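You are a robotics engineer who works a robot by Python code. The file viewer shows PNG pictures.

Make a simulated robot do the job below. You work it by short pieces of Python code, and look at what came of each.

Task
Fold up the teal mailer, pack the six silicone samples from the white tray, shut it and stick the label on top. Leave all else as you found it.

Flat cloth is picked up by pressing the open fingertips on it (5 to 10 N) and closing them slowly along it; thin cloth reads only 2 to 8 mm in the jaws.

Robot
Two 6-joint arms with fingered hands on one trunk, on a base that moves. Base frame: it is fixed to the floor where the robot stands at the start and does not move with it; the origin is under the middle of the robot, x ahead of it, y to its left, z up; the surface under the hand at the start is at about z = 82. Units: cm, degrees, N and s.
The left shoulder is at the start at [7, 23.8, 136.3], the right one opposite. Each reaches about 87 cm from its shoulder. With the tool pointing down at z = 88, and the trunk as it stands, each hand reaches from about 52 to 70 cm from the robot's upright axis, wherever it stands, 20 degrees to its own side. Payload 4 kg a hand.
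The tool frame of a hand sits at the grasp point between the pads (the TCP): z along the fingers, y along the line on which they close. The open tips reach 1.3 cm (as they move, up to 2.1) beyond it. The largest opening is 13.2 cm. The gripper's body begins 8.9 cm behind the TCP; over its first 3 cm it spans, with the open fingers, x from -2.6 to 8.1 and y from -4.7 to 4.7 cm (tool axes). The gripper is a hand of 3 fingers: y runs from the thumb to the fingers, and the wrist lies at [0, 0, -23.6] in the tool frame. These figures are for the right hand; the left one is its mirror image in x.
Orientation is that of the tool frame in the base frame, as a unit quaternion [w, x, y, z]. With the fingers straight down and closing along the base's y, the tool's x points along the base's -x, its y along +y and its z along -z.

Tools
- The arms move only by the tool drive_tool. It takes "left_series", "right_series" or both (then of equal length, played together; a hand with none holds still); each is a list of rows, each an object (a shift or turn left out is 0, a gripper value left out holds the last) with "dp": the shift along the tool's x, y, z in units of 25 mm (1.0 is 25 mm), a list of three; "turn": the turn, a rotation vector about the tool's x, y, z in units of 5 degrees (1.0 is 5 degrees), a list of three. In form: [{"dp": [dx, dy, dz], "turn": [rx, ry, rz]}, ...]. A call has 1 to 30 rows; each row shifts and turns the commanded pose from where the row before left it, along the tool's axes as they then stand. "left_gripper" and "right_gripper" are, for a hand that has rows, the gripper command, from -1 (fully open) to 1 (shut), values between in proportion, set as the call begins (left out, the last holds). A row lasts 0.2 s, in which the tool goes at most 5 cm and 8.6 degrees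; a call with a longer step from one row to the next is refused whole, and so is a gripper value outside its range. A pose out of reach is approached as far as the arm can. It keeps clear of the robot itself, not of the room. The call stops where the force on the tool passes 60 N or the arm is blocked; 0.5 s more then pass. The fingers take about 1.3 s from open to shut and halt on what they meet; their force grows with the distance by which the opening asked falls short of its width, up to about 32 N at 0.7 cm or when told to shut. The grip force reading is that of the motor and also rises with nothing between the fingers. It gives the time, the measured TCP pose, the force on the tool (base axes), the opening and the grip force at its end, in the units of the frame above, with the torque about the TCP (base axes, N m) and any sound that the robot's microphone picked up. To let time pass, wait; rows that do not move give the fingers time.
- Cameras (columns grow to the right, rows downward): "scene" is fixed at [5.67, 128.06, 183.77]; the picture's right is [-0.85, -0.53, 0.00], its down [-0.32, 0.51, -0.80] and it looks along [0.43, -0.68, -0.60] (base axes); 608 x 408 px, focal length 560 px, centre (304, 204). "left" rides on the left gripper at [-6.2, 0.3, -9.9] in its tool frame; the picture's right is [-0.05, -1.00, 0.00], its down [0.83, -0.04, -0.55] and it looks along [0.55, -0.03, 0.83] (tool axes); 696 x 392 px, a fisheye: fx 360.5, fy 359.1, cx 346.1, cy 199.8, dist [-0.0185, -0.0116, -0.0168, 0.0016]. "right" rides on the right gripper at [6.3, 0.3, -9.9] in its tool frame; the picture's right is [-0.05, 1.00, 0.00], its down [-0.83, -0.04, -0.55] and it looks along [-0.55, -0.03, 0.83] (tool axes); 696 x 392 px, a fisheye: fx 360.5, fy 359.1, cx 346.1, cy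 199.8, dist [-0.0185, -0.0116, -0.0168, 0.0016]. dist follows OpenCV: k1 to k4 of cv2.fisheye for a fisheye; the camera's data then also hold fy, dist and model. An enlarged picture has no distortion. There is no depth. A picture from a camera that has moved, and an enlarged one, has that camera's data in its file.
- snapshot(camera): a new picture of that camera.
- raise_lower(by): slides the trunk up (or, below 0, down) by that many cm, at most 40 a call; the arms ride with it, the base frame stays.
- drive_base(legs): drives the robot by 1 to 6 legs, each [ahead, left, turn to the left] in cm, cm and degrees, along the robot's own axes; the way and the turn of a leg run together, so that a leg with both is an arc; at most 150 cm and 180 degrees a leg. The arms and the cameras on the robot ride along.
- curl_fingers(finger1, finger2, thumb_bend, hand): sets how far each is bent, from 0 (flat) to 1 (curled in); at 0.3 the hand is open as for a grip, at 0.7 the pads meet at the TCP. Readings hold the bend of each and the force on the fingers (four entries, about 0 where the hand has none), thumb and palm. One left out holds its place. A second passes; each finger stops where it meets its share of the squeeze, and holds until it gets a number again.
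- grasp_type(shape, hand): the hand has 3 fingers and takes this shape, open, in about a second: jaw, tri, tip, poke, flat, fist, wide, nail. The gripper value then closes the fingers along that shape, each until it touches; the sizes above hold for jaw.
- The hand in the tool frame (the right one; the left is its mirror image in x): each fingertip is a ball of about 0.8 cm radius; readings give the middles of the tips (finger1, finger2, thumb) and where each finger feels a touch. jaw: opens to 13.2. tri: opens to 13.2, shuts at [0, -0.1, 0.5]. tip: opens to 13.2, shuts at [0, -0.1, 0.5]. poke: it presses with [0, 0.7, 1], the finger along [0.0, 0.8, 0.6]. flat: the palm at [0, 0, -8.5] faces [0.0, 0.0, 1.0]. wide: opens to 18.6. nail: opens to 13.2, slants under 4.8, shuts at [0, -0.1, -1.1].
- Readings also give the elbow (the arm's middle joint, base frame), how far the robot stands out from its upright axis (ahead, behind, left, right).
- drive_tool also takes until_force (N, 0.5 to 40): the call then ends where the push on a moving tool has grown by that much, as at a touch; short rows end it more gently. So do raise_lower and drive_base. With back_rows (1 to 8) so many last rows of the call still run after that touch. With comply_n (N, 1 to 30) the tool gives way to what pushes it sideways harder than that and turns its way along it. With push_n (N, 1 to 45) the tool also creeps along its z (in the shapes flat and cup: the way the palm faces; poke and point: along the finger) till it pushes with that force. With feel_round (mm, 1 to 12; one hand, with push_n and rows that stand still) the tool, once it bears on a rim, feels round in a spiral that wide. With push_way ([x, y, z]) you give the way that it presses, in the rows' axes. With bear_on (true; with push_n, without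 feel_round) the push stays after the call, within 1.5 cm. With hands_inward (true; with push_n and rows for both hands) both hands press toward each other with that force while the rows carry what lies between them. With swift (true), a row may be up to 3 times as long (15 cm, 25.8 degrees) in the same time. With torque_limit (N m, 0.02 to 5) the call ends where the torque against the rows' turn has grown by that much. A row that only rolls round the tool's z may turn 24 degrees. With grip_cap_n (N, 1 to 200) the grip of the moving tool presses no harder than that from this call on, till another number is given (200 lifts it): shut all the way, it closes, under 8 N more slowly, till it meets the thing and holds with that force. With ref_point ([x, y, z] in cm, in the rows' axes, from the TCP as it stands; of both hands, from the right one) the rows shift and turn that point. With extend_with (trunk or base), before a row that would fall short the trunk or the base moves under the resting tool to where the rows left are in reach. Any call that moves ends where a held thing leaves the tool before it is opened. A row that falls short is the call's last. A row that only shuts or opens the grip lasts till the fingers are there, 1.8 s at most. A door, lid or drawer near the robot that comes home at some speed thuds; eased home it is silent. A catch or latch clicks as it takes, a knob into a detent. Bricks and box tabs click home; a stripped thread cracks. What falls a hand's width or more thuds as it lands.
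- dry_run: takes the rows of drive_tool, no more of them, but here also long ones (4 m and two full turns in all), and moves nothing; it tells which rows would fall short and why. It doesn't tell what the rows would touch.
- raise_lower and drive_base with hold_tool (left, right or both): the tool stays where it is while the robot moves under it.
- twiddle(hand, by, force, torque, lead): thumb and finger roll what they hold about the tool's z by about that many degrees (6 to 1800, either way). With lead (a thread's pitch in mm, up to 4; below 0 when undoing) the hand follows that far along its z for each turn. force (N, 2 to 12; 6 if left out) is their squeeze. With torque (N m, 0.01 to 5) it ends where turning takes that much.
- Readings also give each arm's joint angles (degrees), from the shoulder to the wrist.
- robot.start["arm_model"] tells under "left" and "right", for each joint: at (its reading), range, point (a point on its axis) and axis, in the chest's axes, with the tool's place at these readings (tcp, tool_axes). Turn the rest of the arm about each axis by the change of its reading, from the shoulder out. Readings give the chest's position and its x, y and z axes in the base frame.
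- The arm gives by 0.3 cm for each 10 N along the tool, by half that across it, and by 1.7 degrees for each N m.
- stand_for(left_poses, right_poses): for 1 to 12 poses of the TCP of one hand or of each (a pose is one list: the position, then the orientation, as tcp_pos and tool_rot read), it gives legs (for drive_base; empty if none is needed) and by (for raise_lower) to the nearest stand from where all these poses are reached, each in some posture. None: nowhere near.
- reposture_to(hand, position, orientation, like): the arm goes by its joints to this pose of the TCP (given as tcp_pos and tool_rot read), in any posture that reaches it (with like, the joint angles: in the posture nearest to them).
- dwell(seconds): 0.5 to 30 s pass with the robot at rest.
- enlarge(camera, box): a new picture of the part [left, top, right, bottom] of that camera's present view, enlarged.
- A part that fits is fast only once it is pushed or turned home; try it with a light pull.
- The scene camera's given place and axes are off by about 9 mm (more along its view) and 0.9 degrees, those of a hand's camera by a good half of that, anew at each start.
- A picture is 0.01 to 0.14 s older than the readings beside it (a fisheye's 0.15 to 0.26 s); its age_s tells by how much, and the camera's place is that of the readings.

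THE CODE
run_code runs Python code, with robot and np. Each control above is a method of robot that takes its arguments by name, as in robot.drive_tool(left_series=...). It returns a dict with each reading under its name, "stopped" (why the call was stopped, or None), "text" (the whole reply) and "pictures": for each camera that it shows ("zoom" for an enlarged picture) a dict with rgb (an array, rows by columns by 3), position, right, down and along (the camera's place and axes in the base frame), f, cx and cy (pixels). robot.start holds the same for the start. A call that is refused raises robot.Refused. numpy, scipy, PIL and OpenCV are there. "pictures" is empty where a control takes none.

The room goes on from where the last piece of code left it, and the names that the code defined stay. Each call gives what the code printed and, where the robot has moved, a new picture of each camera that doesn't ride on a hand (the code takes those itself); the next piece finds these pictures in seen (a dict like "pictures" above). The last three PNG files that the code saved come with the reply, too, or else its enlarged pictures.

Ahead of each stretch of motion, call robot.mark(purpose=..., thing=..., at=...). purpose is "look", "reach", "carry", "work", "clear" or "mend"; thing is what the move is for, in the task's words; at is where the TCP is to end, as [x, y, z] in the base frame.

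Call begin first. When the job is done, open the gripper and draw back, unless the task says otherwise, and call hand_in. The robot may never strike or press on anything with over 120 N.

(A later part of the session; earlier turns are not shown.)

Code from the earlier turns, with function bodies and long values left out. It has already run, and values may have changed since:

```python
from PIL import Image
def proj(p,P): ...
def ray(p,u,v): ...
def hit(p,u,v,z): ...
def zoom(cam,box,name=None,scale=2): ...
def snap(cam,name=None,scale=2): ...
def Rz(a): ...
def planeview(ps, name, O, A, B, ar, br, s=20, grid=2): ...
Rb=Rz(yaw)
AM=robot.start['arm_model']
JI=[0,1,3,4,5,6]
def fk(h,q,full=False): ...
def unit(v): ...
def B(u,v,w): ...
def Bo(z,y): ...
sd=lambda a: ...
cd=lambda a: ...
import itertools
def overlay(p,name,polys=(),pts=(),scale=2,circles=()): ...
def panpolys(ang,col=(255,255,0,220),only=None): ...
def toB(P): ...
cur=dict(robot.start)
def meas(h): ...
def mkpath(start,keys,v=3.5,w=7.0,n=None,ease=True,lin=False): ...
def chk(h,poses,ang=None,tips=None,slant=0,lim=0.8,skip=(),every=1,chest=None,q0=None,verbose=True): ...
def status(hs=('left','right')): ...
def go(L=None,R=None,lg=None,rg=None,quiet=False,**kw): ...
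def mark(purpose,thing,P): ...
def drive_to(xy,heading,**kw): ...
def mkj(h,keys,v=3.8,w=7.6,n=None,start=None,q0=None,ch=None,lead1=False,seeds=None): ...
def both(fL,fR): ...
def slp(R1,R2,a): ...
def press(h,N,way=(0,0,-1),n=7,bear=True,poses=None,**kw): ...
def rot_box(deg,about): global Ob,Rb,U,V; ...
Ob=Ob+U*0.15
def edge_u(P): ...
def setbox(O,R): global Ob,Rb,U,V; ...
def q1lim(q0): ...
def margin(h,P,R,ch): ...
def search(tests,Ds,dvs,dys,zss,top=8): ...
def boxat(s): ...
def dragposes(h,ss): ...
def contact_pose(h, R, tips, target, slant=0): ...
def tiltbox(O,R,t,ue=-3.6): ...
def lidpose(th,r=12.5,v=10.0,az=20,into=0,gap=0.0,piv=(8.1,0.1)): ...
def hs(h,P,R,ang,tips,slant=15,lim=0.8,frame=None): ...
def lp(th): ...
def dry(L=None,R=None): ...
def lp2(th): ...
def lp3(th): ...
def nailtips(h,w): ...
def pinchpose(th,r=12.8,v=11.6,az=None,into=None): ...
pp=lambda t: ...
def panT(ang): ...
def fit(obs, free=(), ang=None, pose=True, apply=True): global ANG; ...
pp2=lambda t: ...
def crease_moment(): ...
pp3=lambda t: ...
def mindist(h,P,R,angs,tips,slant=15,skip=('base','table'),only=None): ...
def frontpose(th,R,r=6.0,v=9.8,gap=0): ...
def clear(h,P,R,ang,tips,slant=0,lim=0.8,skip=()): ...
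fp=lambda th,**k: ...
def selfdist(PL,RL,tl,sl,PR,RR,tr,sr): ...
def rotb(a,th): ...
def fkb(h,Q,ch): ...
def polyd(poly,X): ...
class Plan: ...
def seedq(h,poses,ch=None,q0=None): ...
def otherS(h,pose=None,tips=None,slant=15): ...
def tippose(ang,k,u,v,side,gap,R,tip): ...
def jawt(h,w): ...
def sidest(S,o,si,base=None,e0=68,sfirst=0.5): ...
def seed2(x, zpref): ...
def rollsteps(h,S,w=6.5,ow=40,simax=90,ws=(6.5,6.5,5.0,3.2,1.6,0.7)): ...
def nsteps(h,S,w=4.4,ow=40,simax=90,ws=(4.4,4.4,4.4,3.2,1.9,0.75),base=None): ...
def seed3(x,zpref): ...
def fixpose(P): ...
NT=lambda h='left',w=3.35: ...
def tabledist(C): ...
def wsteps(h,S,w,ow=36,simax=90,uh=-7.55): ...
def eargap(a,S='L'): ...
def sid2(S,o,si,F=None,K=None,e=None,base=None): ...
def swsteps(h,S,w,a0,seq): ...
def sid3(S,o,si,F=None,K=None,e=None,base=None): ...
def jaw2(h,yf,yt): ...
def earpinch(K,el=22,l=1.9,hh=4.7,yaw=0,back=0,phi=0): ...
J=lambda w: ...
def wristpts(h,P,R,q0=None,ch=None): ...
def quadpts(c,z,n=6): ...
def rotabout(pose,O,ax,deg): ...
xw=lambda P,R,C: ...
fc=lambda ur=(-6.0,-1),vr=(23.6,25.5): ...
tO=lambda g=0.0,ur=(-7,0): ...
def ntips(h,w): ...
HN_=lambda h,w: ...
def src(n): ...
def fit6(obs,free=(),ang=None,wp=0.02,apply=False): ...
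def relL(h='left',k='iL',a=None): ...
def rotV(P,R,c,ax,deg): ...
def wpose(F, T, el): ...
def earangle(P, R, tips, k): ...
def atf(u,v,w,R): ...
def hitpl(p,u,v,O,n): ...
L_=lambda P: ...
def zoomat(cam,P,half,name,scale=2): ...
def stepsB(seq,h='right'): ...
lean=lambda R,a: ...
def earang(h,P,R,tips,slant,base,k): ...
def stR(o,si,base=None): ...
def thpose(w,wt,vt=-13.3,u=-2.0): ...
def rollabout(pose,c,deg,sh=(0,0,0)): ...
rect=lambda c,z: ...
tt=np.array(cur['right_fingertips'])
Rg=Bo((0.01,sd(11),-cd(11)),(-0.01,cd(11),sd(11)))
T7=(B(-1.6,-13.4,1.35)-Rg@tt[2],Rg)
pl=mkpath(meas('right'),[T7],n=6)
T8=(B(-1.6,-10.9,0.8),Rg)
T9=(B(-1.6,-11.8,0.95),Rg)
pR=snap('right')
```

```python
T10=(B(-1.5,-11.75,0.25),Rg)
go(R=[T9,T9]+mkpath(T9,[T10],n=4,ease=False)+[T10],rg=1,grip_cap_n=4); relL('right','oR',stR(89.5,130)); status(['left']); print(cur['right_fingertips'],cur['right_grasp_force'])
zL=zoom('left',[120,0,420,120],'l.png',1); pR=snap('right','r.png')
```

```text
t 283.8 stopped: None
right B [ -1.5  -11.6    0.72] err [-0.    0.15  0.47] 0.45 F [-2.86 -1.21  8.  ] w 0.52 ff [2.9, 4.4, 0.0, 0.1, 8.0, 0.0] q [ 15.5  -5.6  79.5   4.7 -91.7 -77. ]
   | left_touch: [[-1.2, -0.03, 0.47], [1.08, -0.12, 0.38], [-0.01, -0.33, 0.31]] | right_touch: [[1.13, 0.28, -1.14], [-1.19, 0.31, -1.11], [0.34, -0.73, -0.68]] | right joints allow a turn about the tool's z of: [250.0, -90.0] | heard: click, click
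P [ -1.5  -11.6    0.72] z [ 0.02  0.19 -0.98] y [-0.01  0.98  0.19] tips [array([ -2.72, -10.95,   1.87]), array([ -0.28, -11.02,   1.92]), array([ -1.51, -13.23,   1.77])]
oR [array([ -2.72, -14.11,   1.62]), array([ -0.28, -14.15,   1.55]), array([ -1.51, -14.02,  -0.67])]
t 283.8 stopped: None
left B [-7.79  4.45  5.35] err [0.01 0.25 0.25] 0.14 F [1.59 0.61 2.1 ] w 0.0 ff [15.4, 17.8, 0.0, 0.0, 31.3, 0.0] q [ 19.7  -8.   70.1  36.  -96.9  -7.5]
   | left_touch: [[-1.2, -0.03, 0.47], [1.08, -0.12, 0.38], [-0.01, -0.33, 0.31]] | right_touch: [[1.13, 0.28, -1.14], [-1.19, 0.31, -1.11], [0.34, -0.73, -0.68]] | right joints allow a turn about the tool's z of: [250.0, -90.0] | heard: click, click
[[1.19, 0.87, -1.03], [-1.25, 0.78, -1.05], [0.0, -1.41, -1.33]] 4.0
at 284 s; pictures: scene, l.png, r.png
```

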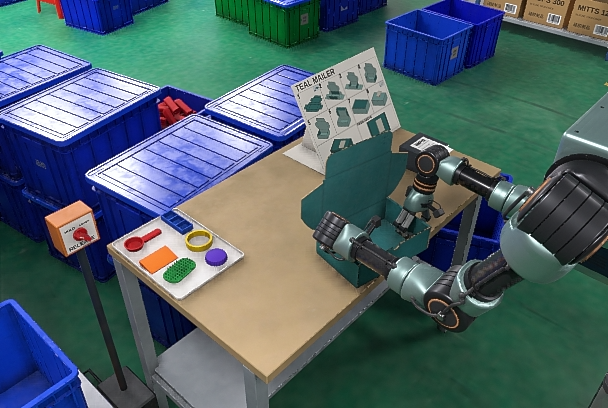

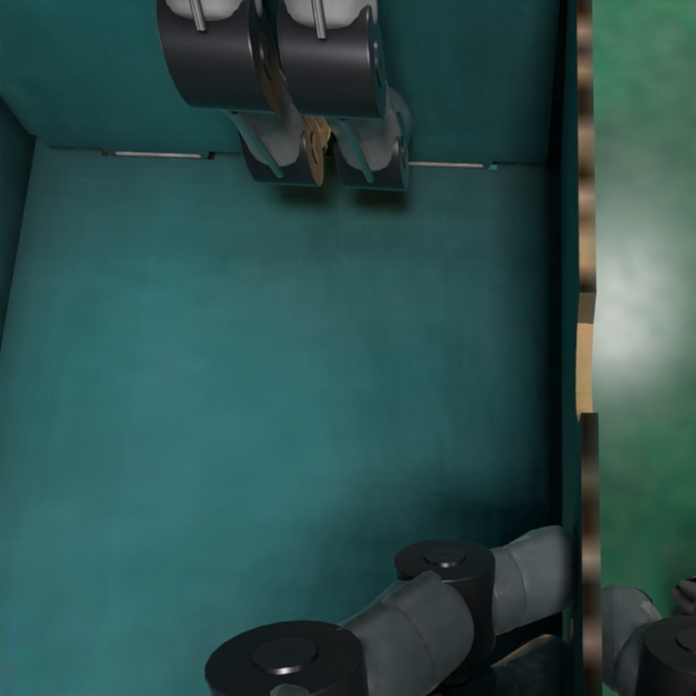

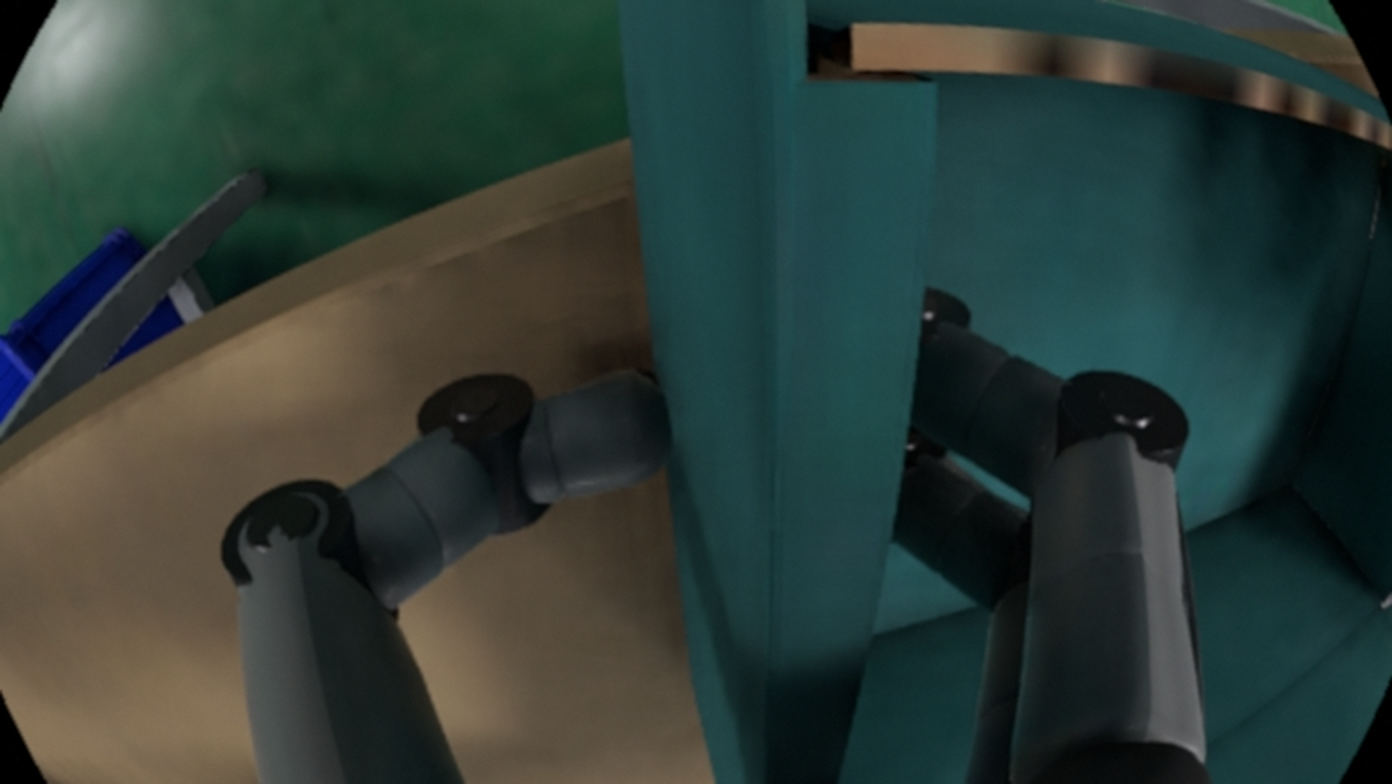

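```python
zL=zoom('left',[165,0,235,30],'l.png',1.5); zL2=zoom('left',[280,0,350,24],'l2.png',1.5); zR=zoom('right',[640,60,696,140],'r.png',1.5)
```

```text
at 284 s; pictures: l.png, l2.png, r.png
```

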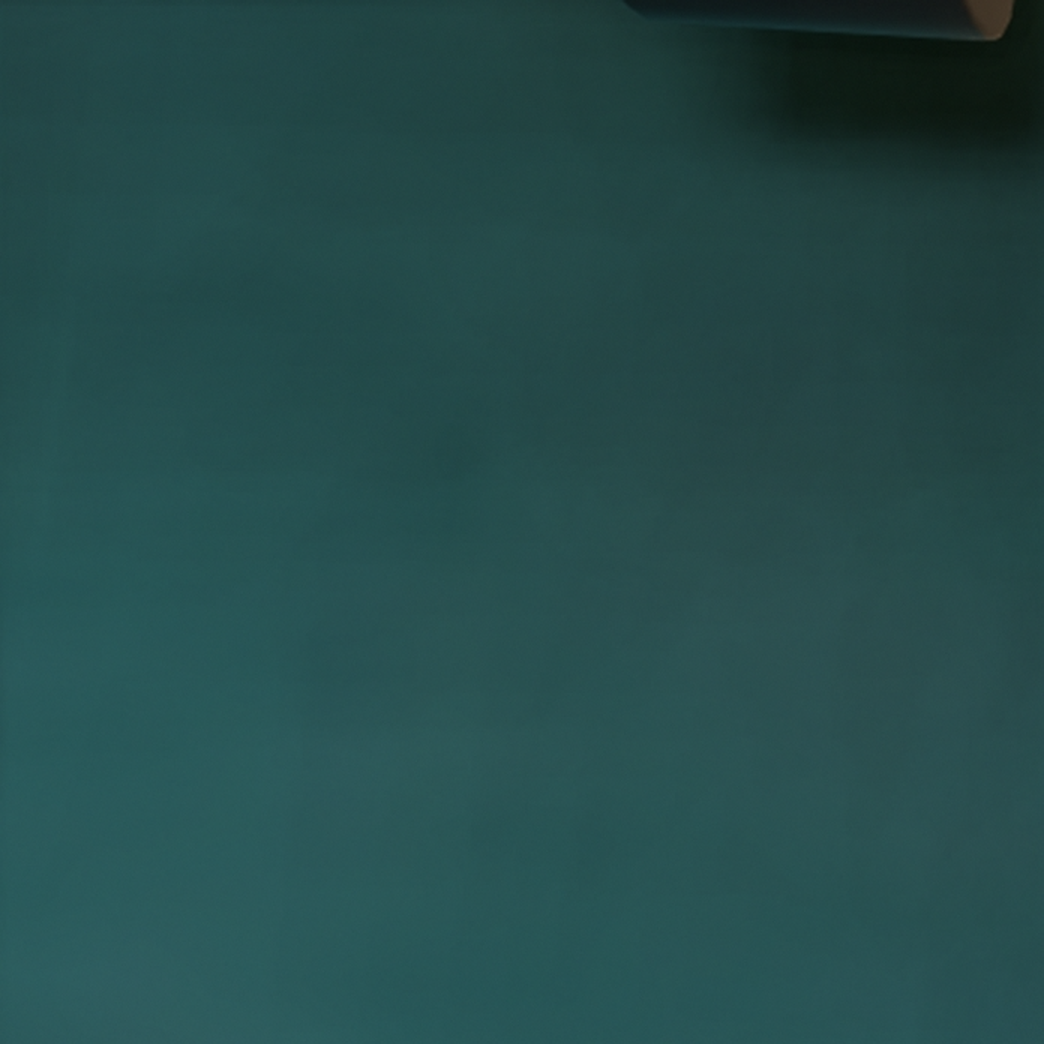

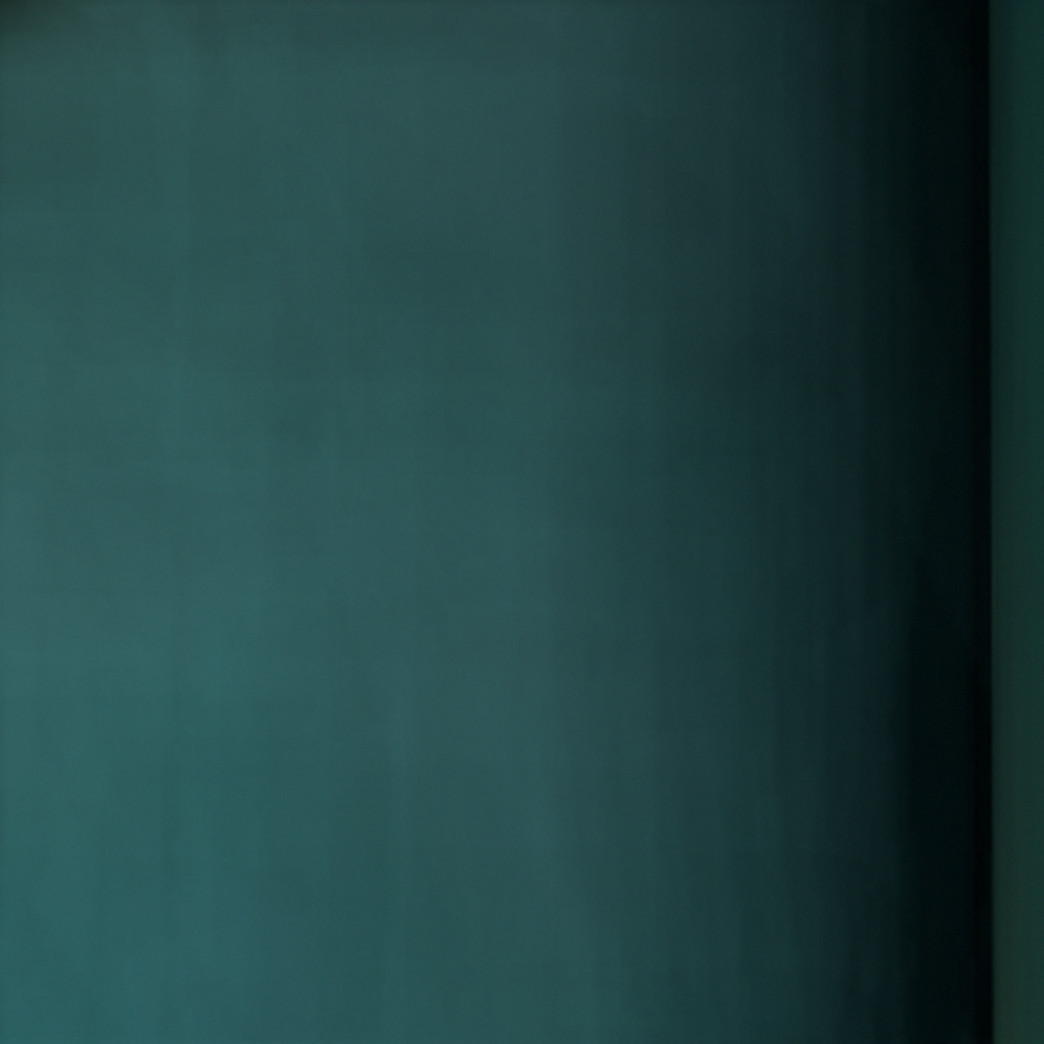

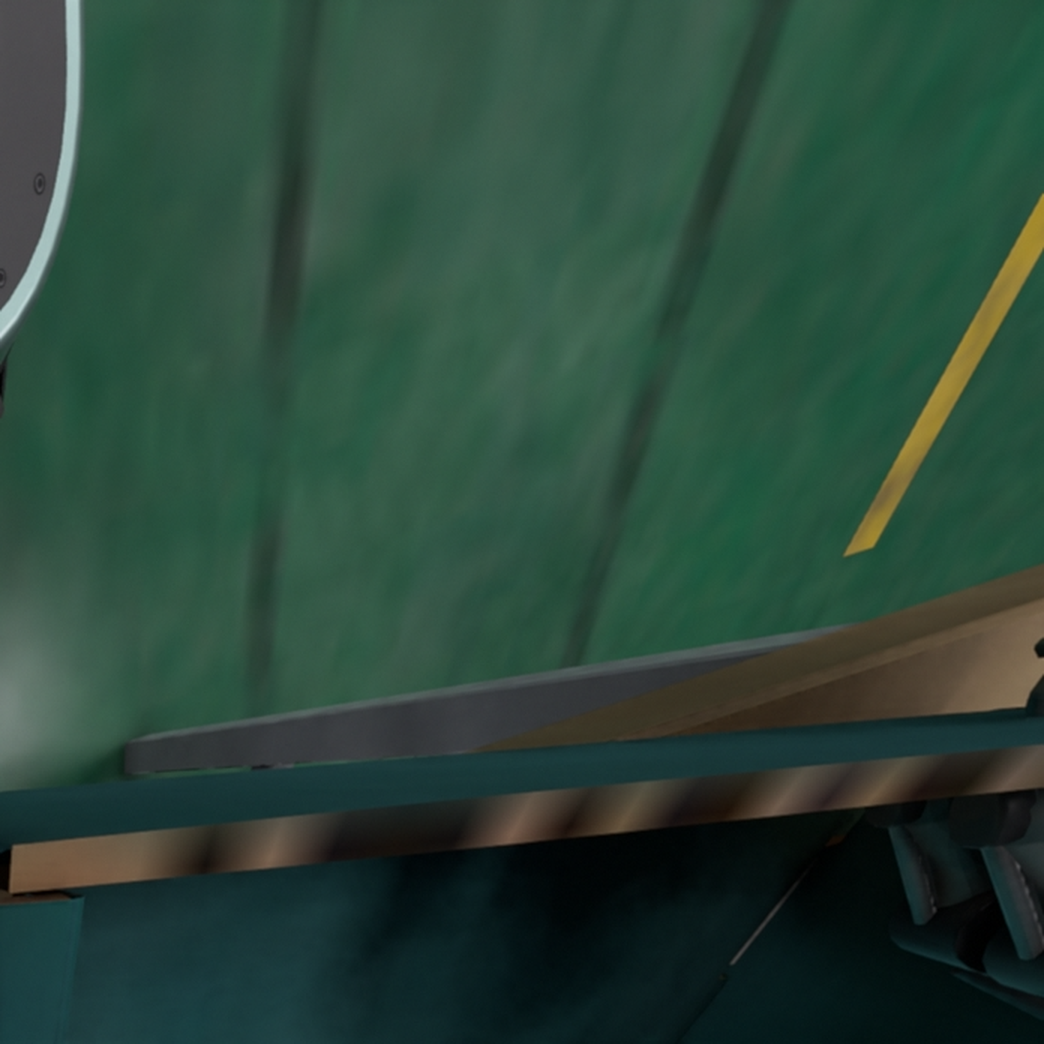

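```python
zL=zoom('left',[140,0,340,6]); im=Image.fromarray(zL['rgb']).crop((40,120,696,300)).resize((1312,360),Image.LANCZOS); im.save('l.png')
zR=zoom('right',[672,90,696,130],'r.png',1)
```

```text
at 284 s; pictures: l.png, r.png
```

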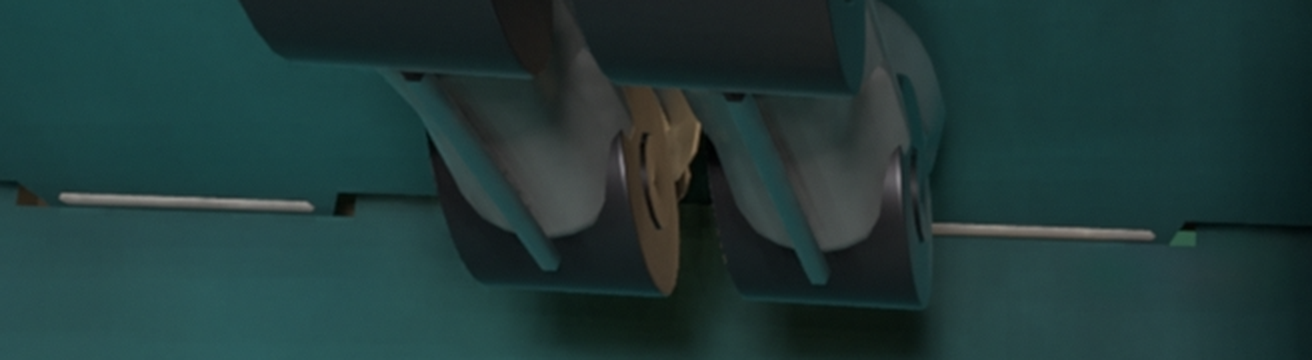

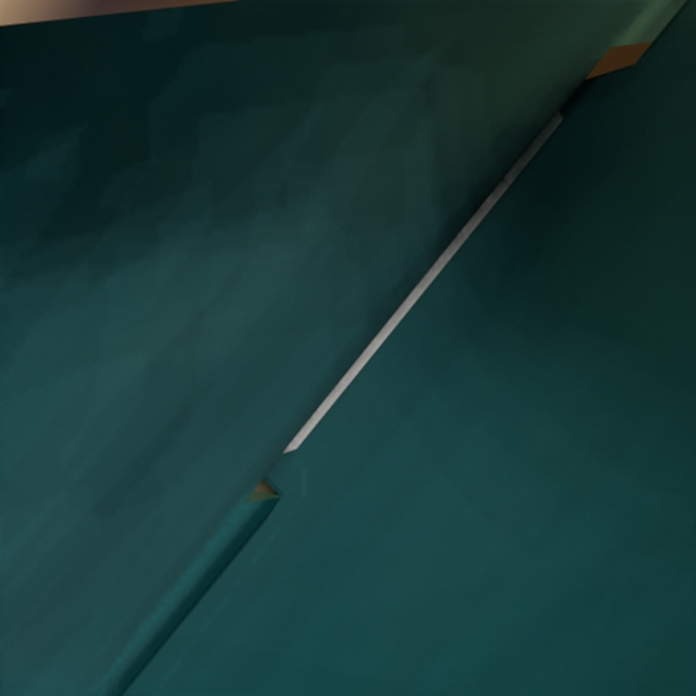

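```python
zT2=zoom('scene',[108,203,248,303],'t.png',2); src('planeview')
```

```text
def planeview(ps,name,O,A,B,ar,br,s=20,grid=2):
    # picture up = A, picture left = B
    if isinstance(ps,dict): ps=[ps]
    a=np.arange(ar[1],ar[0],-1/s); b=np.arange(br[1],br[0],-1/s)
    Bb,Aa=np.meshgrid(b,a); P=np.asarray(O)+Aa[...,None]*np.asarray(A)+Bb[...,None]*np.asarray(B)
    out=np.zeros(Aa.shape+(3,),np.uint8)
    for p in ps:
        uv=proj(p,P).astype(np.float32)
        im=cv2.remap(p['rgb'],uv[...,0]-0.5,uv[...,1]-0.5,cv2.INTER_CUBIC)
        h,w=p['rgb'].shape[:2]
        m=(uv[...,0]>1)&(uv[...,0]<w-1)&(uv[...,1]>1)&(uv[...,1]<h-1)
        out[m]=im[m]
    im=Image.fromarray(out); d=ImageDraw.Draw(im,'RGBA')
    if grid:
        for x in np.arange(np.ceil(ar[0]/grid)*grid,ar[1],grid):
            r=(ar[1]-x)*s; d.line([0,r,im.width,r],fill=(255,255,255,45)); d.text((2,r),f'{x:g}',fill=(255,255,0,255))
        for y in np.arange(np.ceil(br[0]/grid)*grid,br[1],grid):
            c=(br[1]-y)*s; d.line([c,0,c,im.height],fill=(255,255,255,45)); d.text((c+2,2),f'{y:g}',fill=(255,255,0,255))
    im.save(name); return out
at 284 s; pictures: t.png
```

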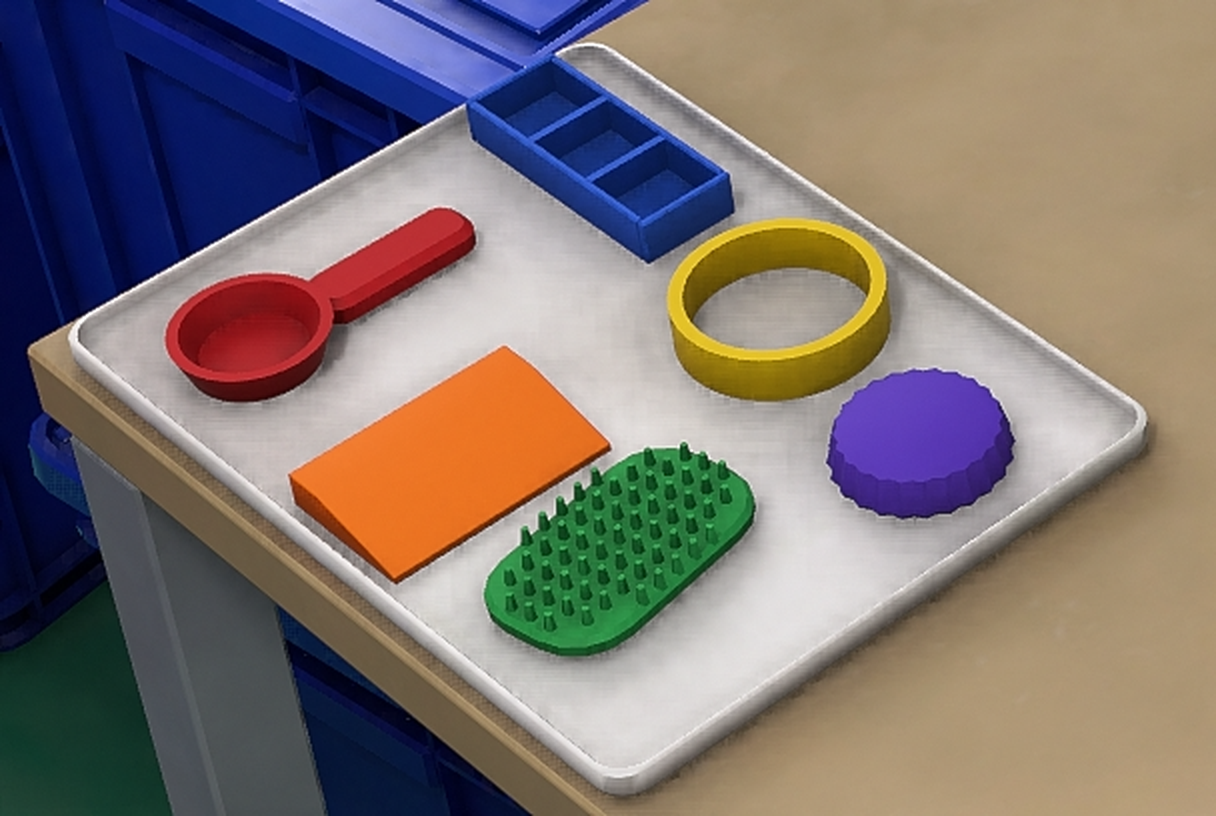

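```python
_=planeview(zT2,'t1.png',[0,0,82.4],[1,0,0],[0,1,0],(76,114),(35,68),s=26)
def vh(p,bot,top,z0=82.4,s=2):
    b=hit(p,bot[0]/s,bot[1]/s,z0); d=ray(p,top[0]/s,top[1]/s); t=np.linalg.norm(b[:2]-p['position'][:2])/np.linalg.norm(d[:2]); return b.round(2),round(float((p['position']+d*t)[2]-z0),2)
print('blue',vh(zT2,(648,262),(643,226)),vh(zT2,(733,207),(729,174)),vh(zT2,(472,138),(468,103)))
print('yellow',vh(zT2,(782,399),(781,362)))
print('orange',vh(zT2,(294,505),(290,477)),vh(zT2,(397,582),(396,577)),vh(zT2,(610,449),(609,445)))
print('green',vh(zT2,(570,657),(569,645)))
def circ(p,pts,z,s=2):
    X=np.array([hit(p,u/s,v/s,z)[:2] for u,v in pts]); A=np.c_[2*X,np.ones(len(X))]; c=np.linalg.lstsq(A,(X**2).sum(1),rcond=None)[0]; return c[:2].round(2),round(float(np.sqrt(c[2]+c[:2]@c[:2])),2)
print('ytop',circ(zT2,[(668,300),(778,219),(887,280),(790,361),(700,243),(860,337)],84.7),'ybot',circ(zT2,[(782,399),(700,378),(872,360),(890,320)],82.4))
print('pbot',circ(zT2,[(827,455),(860,503),(915,518),(985,497),(1015,440)],82.4),'ptop',circ(zT2,[(835,430),(915,370),(1005,420),(920,482),(860,390),(980,462)],84.2))
print('rtop',circ(zT2,[(167,335),(255,274),(333,315),(245,382),(200,290),(305,362)],84.4),'rbot',circ(zT2,[(250,401),(205,392),(305,380)],82.4), hit(zT2,460/2,218/2,83.6))
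print('tray',[hit(zT2,u/2,v/2,83.4).round(1) for u,v in ((62,330),(582,36),(1156,410),(622,786))])
```

```text
blue (array([97.87, 46.46, 82.4 ]), 1.58) (array([97.46, 42.69, 82.4 ]), 1.46) (array([107.56,  44.94,  82.4 ]), 1.54)
yellow (array([89.51, 49.12, 82.4 ]), 1.59)
orange (array([98.99, 61.47, 82.4 ]), 1.19) (array([93.77, 62.14, 82.4 ]), 0.22) (array([92.5 , 53.99, 82.4 ]), 0.18)
green (array([87.03, 61.53, 82.4 ]), 0.51)
ytop (array([91.29, 46.96]), 3.65) ybot (array([91.74, 46.47]), 3.45)
pbot (array([84.05, 48.53]), 3.01) ptop (array([83.55, 48.99]), 2.68)
rtop (array([104.53,  57.66]), 2.69) rbot (array([105.18,  57.21]), 2.11) [103.62  49.25  83.6 ]
tray [array([110.5,  60.5,  83.4]), array([107.4,  39.4,  83.4]), array([78.3, 43.6, 83.4]), array([81.3, 65.2, 83.4])]
at 284 s; pictures: t1.png
```

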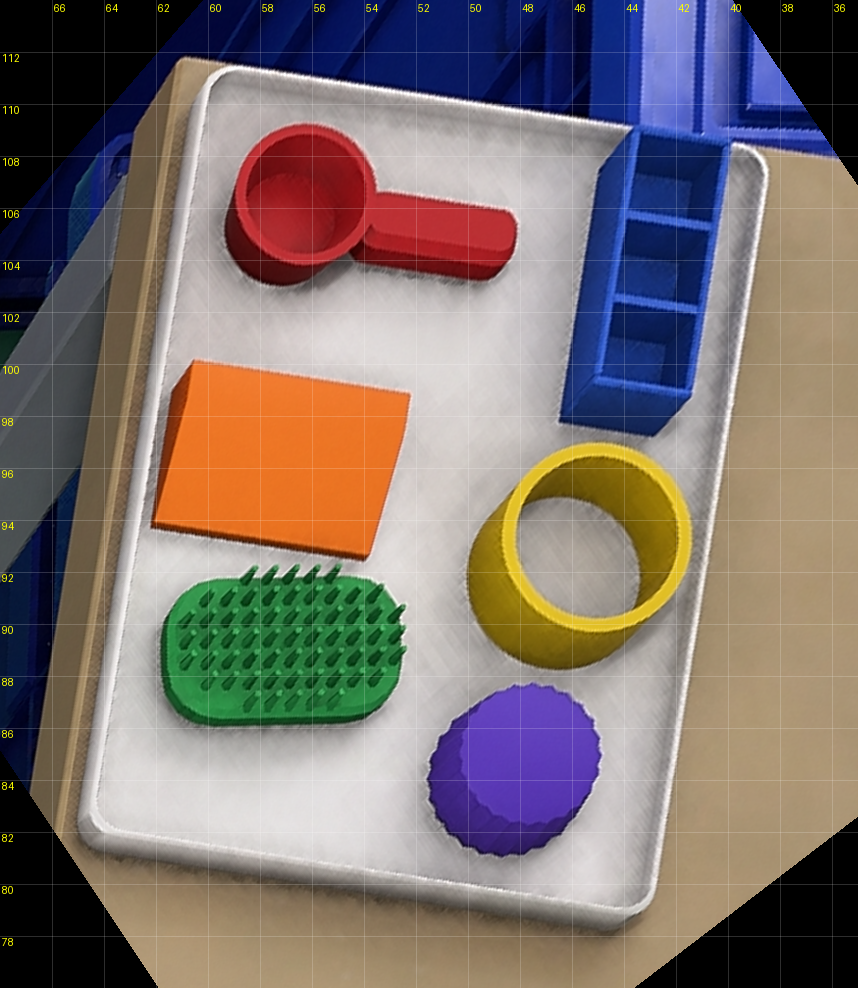

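```python
print(np.array(AM['left']['point']).round(1)); print(np.array(AM['left']['axis']).round(2)); print(AM['left']['at'],AM['left']['tcp']); print(np.array(AM['left']['range']))
P_,R_,pts=fk('left',[0,0,0,0,0,0,0],True); print(np.array(pts).round(1),P_.round(1),R_.round(2))
P_,R_,pts=fk('left',[0,0,0,90,0,0,0],True); print(np.array(pts).round(1),P_.round(1))
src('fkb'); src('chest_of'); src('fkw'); print(cur['stands out'],cur['chest position'],cur['trunk travel left (down, up)'])
```

```text
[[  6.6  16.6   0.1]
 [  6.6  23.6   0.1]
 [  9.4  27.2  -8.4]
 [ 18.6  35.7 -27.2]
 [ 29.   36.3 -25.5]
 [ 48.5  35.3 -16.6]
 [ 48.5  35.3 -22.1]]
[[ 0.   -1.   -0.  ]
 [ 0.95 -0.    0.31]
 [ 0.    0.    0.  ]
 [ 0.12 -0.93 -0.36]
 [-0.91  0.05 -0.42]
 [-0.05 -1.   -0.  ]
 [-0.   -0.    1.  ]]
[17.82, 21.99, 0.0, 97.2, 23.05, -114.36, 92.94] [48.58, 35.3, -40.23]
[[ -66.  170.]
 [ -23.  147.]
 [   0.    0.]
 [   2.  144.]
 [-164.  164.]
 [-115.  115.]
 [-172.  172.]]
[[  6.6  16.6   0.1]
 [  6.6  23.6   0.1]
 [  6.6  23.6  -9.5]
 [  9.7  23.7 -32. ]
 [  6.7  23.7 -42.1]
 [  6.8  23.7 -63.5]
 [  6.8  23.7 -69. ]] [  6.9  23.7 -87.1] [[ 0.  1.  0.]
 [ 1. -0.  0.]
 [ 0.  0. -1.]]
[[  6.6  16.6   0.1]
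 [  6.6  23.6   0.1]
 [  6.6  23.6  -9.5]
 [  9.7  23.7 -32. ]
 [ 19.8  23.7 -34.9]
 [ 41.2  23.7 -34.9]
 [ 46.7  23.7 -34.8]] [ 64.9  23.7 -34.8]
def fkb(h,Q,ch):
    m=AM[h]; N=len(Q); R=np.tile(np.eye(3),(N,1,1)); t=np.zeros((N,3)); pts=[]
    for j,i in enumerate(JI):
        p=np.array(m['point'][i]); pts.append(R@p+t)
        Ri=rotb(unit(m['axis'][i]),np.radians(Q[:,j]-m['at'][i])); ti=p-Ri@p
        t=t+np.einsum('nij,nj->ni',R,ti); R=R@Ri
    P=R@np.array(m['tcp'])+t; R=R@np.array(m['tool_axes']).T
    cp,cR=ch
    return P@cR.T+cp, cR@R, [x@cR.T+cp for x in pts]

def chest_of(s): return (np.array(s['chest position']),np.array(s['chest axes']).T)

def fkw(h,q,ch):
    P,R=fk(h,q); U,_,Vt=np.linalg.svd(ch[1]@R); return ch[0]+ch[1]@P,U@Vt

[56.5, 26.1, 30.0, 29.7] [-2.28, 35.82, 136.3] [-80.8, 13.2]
at 284 s; pictures: none, as the robot has not moved
```

```python
q3g=np.radians(np.arange(12,144,0.25)); XF=3.1-2.9*np.cos(q3g)+31.5*np.sin(q3g); ZF=-32.1-2.9*np.sin(q3g)-31.5*np.cos(q3g); DG=np.hypot(XF,ZF)
def aik(h,P,z,bx,by,hd,zs):
    # vectorised over stands: margins of shoulder roll, elbow, wrist bend
    sg=1 if h=='left' else -1; W=np.asarray(P)-23.6*np.asarray(z); c,s=np.cos(np.radians(hd)),np.sin(np.radians(hd))
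    dx=c*(W[0]-bx)+s*(W[1]-by)-6.9; dy=sg*(-s*(W[0]-bx)+c*(W[1]-by))-23.7; dz=W[2]-zs
    d=np.sqrt(dx*dx+dy*dy+dz*dz); q3=np.interp(-d,-DG,q3g); xf=np.interp(q3,q3g,XF); zf=np.interp(q3,q3g,ZF)
    s1=dy/-zf; q1=np.arcsin(np.clip(s1,-1,1)); z1=zf*np.cos(q1); q0=np.arctan2(dx,-dz)-np.arctan2(xf,-z1)
    f=np.array([np.sin(q3),np.cos(q3)*np.sin(q1),-np.cos(q3)*np.cos(q1)])
    f=np.array([f[0]*np.cos(q0)-f[2]*np.sin(q0),f[1],f[0]*np.sin(q0)+f[2]*np.cos(q0)])
    zl=np.array([c*z[0]+s*z[1],sg*(-s*z[0]+c*z[1]),z[2]+0*c]); q5=np.degrees(np.arccos(np.clip((f*zl).sum(0),-1,1)))
    q0,q1,q3=np.degrees(q0),np.degrees(q1),np.degrees(q3)
    m=np.min([2*(q1+7+0.15*np.maximum(q0-5,0)),q3-22-5*np.maximum(d-DG[0],0),115-q5,140-q3,(0.95-s1)*100],0)
    return m,q0,q1,q3,q5
P,R=meas('left'); print(aik('left',P,R[:,2],np.array([-2.54]),np.array([35.79]),np.array([-8.7]),np.array([136.3])),np.array(cur['left_joint angles'])[JI])
G=np.array(list(itertools.product(np.arange(14,44,2.),np.arange(14,52,2.),np.arange(-65,5,5.),np.arange(122,142,3.))))
bx,by,hd,zs=G.T; c,s=np.cos(np.radians(hd)),np.sin(np.radians(hd))
def inrobot(p): return c*(p[0]-bx)+s*(p[1]-by),-s*(p[0]-bx)+c*(p[1]-by)
def rectd(p,a0,a1,b): X,Y=inrobot(p); return np.hypot(np.maximum(np.maximum(X-a1,a0-X),0),np.maximum(np.abs(Y)-b,0))
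okb=(rectd((53,66),-25.3,23.5,22)>6)&(rectd((53,71),-25.3,23.5,22)>6)
for a,b in ((23.5,22),(23.5,-22)): X=bx+c*a-s*b; Y=by+s*a+c*b; okb&=(X<57+(Y+37)*0.157-5)
for a,b in ((-4.6,11),(-4.6,-11),(-22,11)): okb&=edge_u(np.c_[bx+c*a-s*b,by+s*a+c*b])<-5
dn=np.array([0,0,-1.]); ta=Rz(-8.5)@[1,0,0]; tb=Rz(-8.5)@[0,1,0]
tl=lambda d,a: unit(dn*cd(a)+np.asarray(d)*sd(a))
picks={'purple':((84.05,48.5),dn),'yellow':((91.7,46.5),dn),'green':((89,57.2),dn),'orange':((96.5,57.2),dn),'blue':((101,44.2),tl(ta,8)),'red':((104.6,54),tl(tb,5))}
mp=np.min([aik('left',(*xy,zz_),z,bx,by,hd,zs)[0] for xy,z in picks.values() for zz_ in (83.5,90)],0)
print((okb&(mp>3)).sum())
res=[]
for X,Y,yw in itertools.product((58,62,66,70,74),(18,22,26,30),(-21,-35,-50)):
    Rq=Rz(yw); ms=[]
    for u,v in ((-3,-6),(3,-6),(-3,6),(3,6)):
        z=tl(Rq@[1,0,0],8)
        for w in (2,12): ms.append(aik('left',np.array([X,Y,82])+Rq@[u,v,w],z,bx,by,hd,zs)[0])
    m=np.minimum(np.min(ms,0),mp); m[~okb]=-99; i=m.argmax(); res.append((round(m[i],1),X,Y,yw,G[i],round(mp[i],1)))
for r_ in sorted(res,key=lambda r:-r[0])[:25]: print(r_)
print([ (r_[0],r_[1:4]) for r_ in res if r_[3]==-21])
```

```text
(array([2.28]), array([20.56]), array([-8.2]), array([68.44]), array([96.5])) [ 19.7  -8.   70.1  36.  -96.9  -7.5]
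162
(np.float64(-5.9), 74, 30, -50, array([ 30.,  32., -40., 140.]), np.float64(-5.9))
(np.float64(-8.1), 74, 30, -35, array([ 30.,  30., -40., 140.]), np.float64(-8.1))
(np.float64(-8.8), 74, 26, -50, array([ 22.,  50., -50., 128.]), np.float64(-8.0))
(np.float64(-9.8), 74, 30, -21, array([ 24.,  46., -50., 134.]), np.float64(-9.8))
(np.float64(-10.2), 70, 30, -50, array([ 30.,  28., -40., 140.]), np.float64(-10.2))
(np.float64(-10.6), 74, 18, -50, array([ 20.,  50., -50., 122.]), np.float64(-10.6))
(np.float64(-11.1), 74, 22, -50, array([ 26.,  46., -55., 140.]), np.float64(-11.1))
(np.float64(-11.1), 74, 26, -21, array([ 26.,  46., -55., 140.]), np.float64(-11.1))
(np.float64(-11.1), 74, 26, -35, array([ 26.,  46., -55., 140.]), np.float64(-11.1))
(np.float64(-11.3), 70, 30, -35, array([ 30.,  24., -35., 137.]), np.float64(-10.7))
(np.float64(-11.4), 74, 22, -21, array([ 26.,  46., -55., 140.]), np.float64(-11.1))
(np.float64(-11.8), 74, 22, -35, array([ 26.,  46., -55., 140.]), np.float64(-11.1))
(np.float64(-12.4), 74, 18, -35, array([ 20.,  50., -50., 122.]), np.float64(-10.6))
(np.float64(-12.8), 70, 30, -21, array([ 26.,  44., -55., 140.]), np.float64(-12.5))
(np.float64(-12.9), 74, 18, -21, array([ 26.,  44., -55., 140.]), np.float64(-12.5))
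(np.float64(-13.1), 70, 26, -50, array([ 26.,  50., -60., 140.]), np.float64(-13.1))
(np.float64(-15.1), 66, 30, -50, array([ 28.,  30., -45., 140.]), np.float64(-13.8))
(np.float64(-15.1), 70, 26, -21, array([ 26.,  50., -60., 140.]), np.float64(-13.1))
(np.float64(-15.2), 70, 26, -35, array([ 26.,  50., -60., 140.]), np.float64(-13.1))
(np.float64(-15.3), 70, 22, -50, array([ 22.,  48., -55., 134.]), np.float64(-15.3))
(np.float64(-15.8), 70, 22, -21, array([ 22.,  48., -55., 134.]), np.float64(-15.3))
(np.float64(-16.8), 66, 30, -35, array([ 28.,  28., -45., 140.]), np.float64(-15.5))
(np.float64(-16.9), 70, 22, -35, array([ 22.,  48., -55., 134.]), np.float64(-15.3))
(np.float64(-17.0), 66, 26, -50, array([ 24.,  46., -60., 140.]), np.float64(-17.0))
(np.float64(-17.0), 66, 30, -21, array([ 24.,  46., -60., 140.]), np.float64(-17.0))
[(np.float64(-27.0), (58, 18, -21)), (np.float64(-27.0), (58, 22, -21)), (np.float64(-27.0), (58, 26, -21)), (np.float64(-26.2), (58, 30, -21)), (np.float64(-23.8), (62, 18, -21)), (np.float64(-23.8), (62, 22, -21)), (np.float64(-23.3), (62, 26, -21)), (np.float64(-21.4), (62, 30, -21)), (np.float64(-17.6), (66, 18, -21)), (np.float64(-17.6), (66, 22, -21)), (np.float64(-17.1), (66, 26, -21)), (np.float64(-17.0), (66, 30, -21)), (np.float64(-17.0), (70, 18, -21)), (np.float64(-15.8), (70, 22, -21)), (np.float64(-15.1), (70, 26, -21)), (np.float64(-12.8), (70, 30, -21)), (np.float64(-12.9), (74, 18, -21)), (np.float64(-11.4), (74, 22, -21)), (np.float64(-11.1), (74, 26, -21)), (np.float64(-9.8), (74, 30, -21))]
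at 284 s; pictures: none, as the robot has not moved
```

```python
G=np.array(list(itertools.product(np.arange(18,44,2.),np.arange(14,54,2.),np.arange(-60,0,5.),np.arange(125,150,3.))))
bx,by,hd,zs=G.T; c,s=np.cos(np.radians(hd)),np.sin(np.radians(hd))
okb=(rectd((53,66),-25.3,23.5,22)>6)&(rectd((53,71),-25.3,23.5,22)>6)
for a,b in ((23.5,22),(23.5,-22)): X=bx+c*a-s*b; Y=by+s*a+c*b; okb&=(X<57+(Y+37)*0.157-5)
for a,b in ((-4.6,11),(-4.6,-11),(-22,11)): okb&=edge_u(np.c_[bx+c*a-s*b,by+s*a+c*b])<-5
picks={'purple':((84.05,48.5),[dn,tl(ta,10)]),'yellow':((91.7,46.5),[dn,tl(ta,10)]),'green':((89,57.2),[dn]),'orange':((96.5,57.2),[dn]),'blue':((100.5,44.3),[tl(ta,15)]),'red':((104.6,54),[tl(ta,12),tl(tb,12)])}
mps={k:np.max([aik('left',(*xy,83.5),z,bx,by,hd,zs)[0] for z in zl],0) for k,(xy,zl) in picks.items()}
mp=np.min(list(mps.values()),0); keep=okb&(mp>2); G=G[keep]; mp=mp[keep]; bx,by,hd,zs=G.T; print(len(G))
def segd(p,a,b): p,a,b=map(np.array,(p,a,b)); t=np.clip((p-a)@(b-a)/((b-a)@(b-a)),0,1); return np.linalg.norm(p-a-t*(b-a))
res=[]
for X,Y,yw in itertools.product((66,70,74,78,82),(20,23,26,29,32),(-10,-21,-30,-40,-50)):
    Rq=Rz(yw); O=np.array([X,Y,82]); cs=[O+Rq@[u,v,0] for u in (-8.3,8.3) for v in (-12.6,12.6)]
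    dtray=min(max((np.array([78.3,43.6,82])-p_)@tb,(np.array([78.3,43.6,82])-p_)@ta) for p_ in cs)
    l0,l1=(O+Rq@[8.1,-18.1,0])[:2],(O+Rq@[8.1,18.1,0])[:2]
    dl=min(segd(xy,l0,l1) for xy,_ in picks.values()); dc=segd((80.6,-0.5),l0,l1)
    if dtray<2.5 or dl<9 or dc<6: continue
    ms=[]
    for u,v in ((-3,-6),(2,-6),(-3,6),(2,6)):
        for w,t in ((2,12),(12,25)):
            ms.append(np.max([aik('left',O+Rq@[u,v,w],tl(Rq@[cd(az),sd(az),0],t),bx,by,hd,zs)[0] for az in (0,-40,-80)],0))
    m=np.minimum(np.min(ms,0),mp); i=m.argmax(); res.append((round(float(m[i]),1),X,Y,yw,G[i],round(float(mp[i]),1),round(float(dtray),1),round(float(dl),1)))
for r_ in sorted(res,key=lambda r:-r[0])[:30]: print(r_)
```

```text
2539
(21.6, 82, 23, -50, array([ 30.,  48., -55., 146.]), 21.6, 4.9, 15.9)
(20.9, 78, 23, -50, array([ 32.,  46., -60., 149.]), 20.9, 5.5, 16.2)
(20.9, 78, 26, -30, array([ 32.,  46., -60., 149.]), 20.9, 2.7, 9.2)
(20.9, 78, 26, -50, array([ 32.,  46., -60., 149.]), 20.9, 2.5, 13.3)
(20.9, 82, 20, -10, array([ 32.,  46., -60., 149.]), 20.9, 10.0, 10.2)
(20.9, 82, 20, -50, array([ 32.,  46., -60., 149.]), 20.9, 7.9, 18.9)
(20.1, 78, 23, -40, array([ 32.,  46., -60., 149.]), 20.9, 5.3, 13.5)
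(19.3, 70, 32, -50, array([ 32.,  44., -60., 149.]), 19.3, 4.4, 9.4)
(19.3, 74, 26, -50, array([ 32.,  44., -60., 149.]), 19.3, 3.1, 14.9)
(19.3, 78, 20, -50, array([ 32.,  44., -60., 149.]), 19.3, 8.4, 19.2)
(18.6, 78, 20, -40, array([ 32.,  44., -60., 149.]), 19.3, 8.3, 16.3)
(18.1, 74, 26, -40, array([ 32.,  44., -60., 149.]), 19.3, 3.0, 11.8)
(17.9, 74, 23, -50, array([ 32.,  42., -60., 149.]), 17.9, 6.1, 17.5)
(17.9, 74, 26, -30, array([ 32.,  42., -60., 149.]), 17.9, 4.8, 9.0)
(17.3, 70, 29, -50, array([ 32.,  42., -60., 149.]), 17.9, 3.9, 12.4)
(16.4, 74, 23, -40, array([ 32.,  42., -60., 149.]), 17.9, 5.9, 14.8)
(15.7, 70, 29, -40, array([ 28.,  48., -60., 146.]), 15.7, 6.5, 9.6)
(15.7, 74, 23, -30, array([ 28.,  48., -60., 146.]), 15.7, 6.2, 12.0)
(14.9, 74, 20, -50, array([ 28.,  48., -60., 146.]), 15.7, 9.0, 20.3)
(14.9, 74, 23, -21, array([ 28.,  48., -60., 146.]), 15.7, 6.9, 10.2)
(13.9, 66, 32, -50, array([ 28.,  46., -60., 146.]), 13.9, 8.3, 11.1)
(13.9, 70, 26, -40, array([ 28.,  46., -60., 146.]), 13.9, 6.1, 12.5)
(13.9, 70, 26, -50, array([ 28.,  46., -60., 146.]), 13.9, 3.7, 15.3)
(13.9, 74, 20, -30, array([ 28.,  46., -60., 146.]), 13.9, 9.2, 15.0)
(13.9, 74, 20, -40, array([ 28.,  46., -60., 146.]), 13.9, 8.9, 17.8)
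(13.1, 70, 26, -30, array([ 28.,  46., -60., 146.]), 13.9, 8.7, 10.5)
(12.3, 66, 29, -50, array([ 28.,  44., -60., 146.]), 12.3, 7.9, 13.8)
(12.3, 70, 23, -40, array([ 28.,  44., -60., 146.]), 12.3, 6.5, 15.3)
(12.3, 70, 23, -50, array([ 28.,  44., -60., 146.]), 12.3, 6.7, 18.3)
(11.5, 70, 23, -30, array([ 28.,  44., -60., 146.]), 12.3, 8.3, 13.1)
at 284 s; pictures: none, as the robot has not moved
```

```python
x,y,hd=cur['robot x, y, heading']; yaw0=np.degrees(np.arctan2(Rb[1,0],Rb[0,0])); dth=-30-yaw0
tgt=np.array([70,26,0])+Rz(dth)@(np.array([x,y,0])-[Ob[0],Ob[1],0]); print(tgt,hd+dth)
Lm,Rm=meas('left'),meas('right'); relO=Lm[1].T@(Ob-Lm[0]); relR=Lm[1].T@Rb
mark('carry','teal mailer',np.array([70,26,82])+Rz(-30)@toB(Lm[0]))
drive_to(tgt[:2],hd+dth)
Lm=meas('left'); O_=Lm[0]+Lm[1]@relO; R_=Lm[1]@relR; yaw=np.degrees(np.arctan2(R_[1,0],R_[0,0])); print(O_,yaw)
setbox([O_[0],O_[1],82.0],Rz(yaw)); status()
Anow=dict(F=91,K=91,lid=-0.8,eFL=90,eKL=90,oL=89.5,sL=82,iL=98,eKR=90,eFR=90,oR=89.5,sR=82,iR=98); ANG=dict(Anow)
ps=snap('scene'); c_=proj(ps,B(0,0,12)); zs=zoom('scene',[c_[0]-105,c_[1]-75,c_[0]+105,c_[1]+75]); overlay(zs,'z1.png',panpolys(Anow))
```

```text
[18.82 47.35  0.  ] -17.59682659681392
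leg [18.17 16.14] -8.89682659681392 -> [19.01, 47.23, -18.0] None
[70.22 26.08 81.89] -30.030059905191536
t 285.8 stopped: None
left B [-7.78  4.44  5.26] err [0. 0. 0.] 0.0 F [-1.03  0.79  0.4 ] w 0.0 ff [14.5, 17.2, 0.0, 0.0, 32.6, 0.0] q [ 19.5  -8.   70.4  35.9 -97.1  -7.4]
right B [ -1.26 -11.57   0.48] err [0. 0. 0.] 0.0 F [-0.42  0.33  1.6 ] w 0.4 ff [2.3, 3.3, 0.0, 0.1, 5.6, 0.0] q [ 15.3  -5.6  79.3   4.7 -91.3 -77. ]
   | left_touch: [[-1.16, -0.08, 0.49], [1.12, -0.09, 0.37], [-0.01, -0.42, 0.34]] | right_touch: [[1.1, 0.2, -1.09], [-1.21, 0.15, -0.97], [0.16, -0.78, -0.75]]
at 286 s; pictures: scene, z1.png
```

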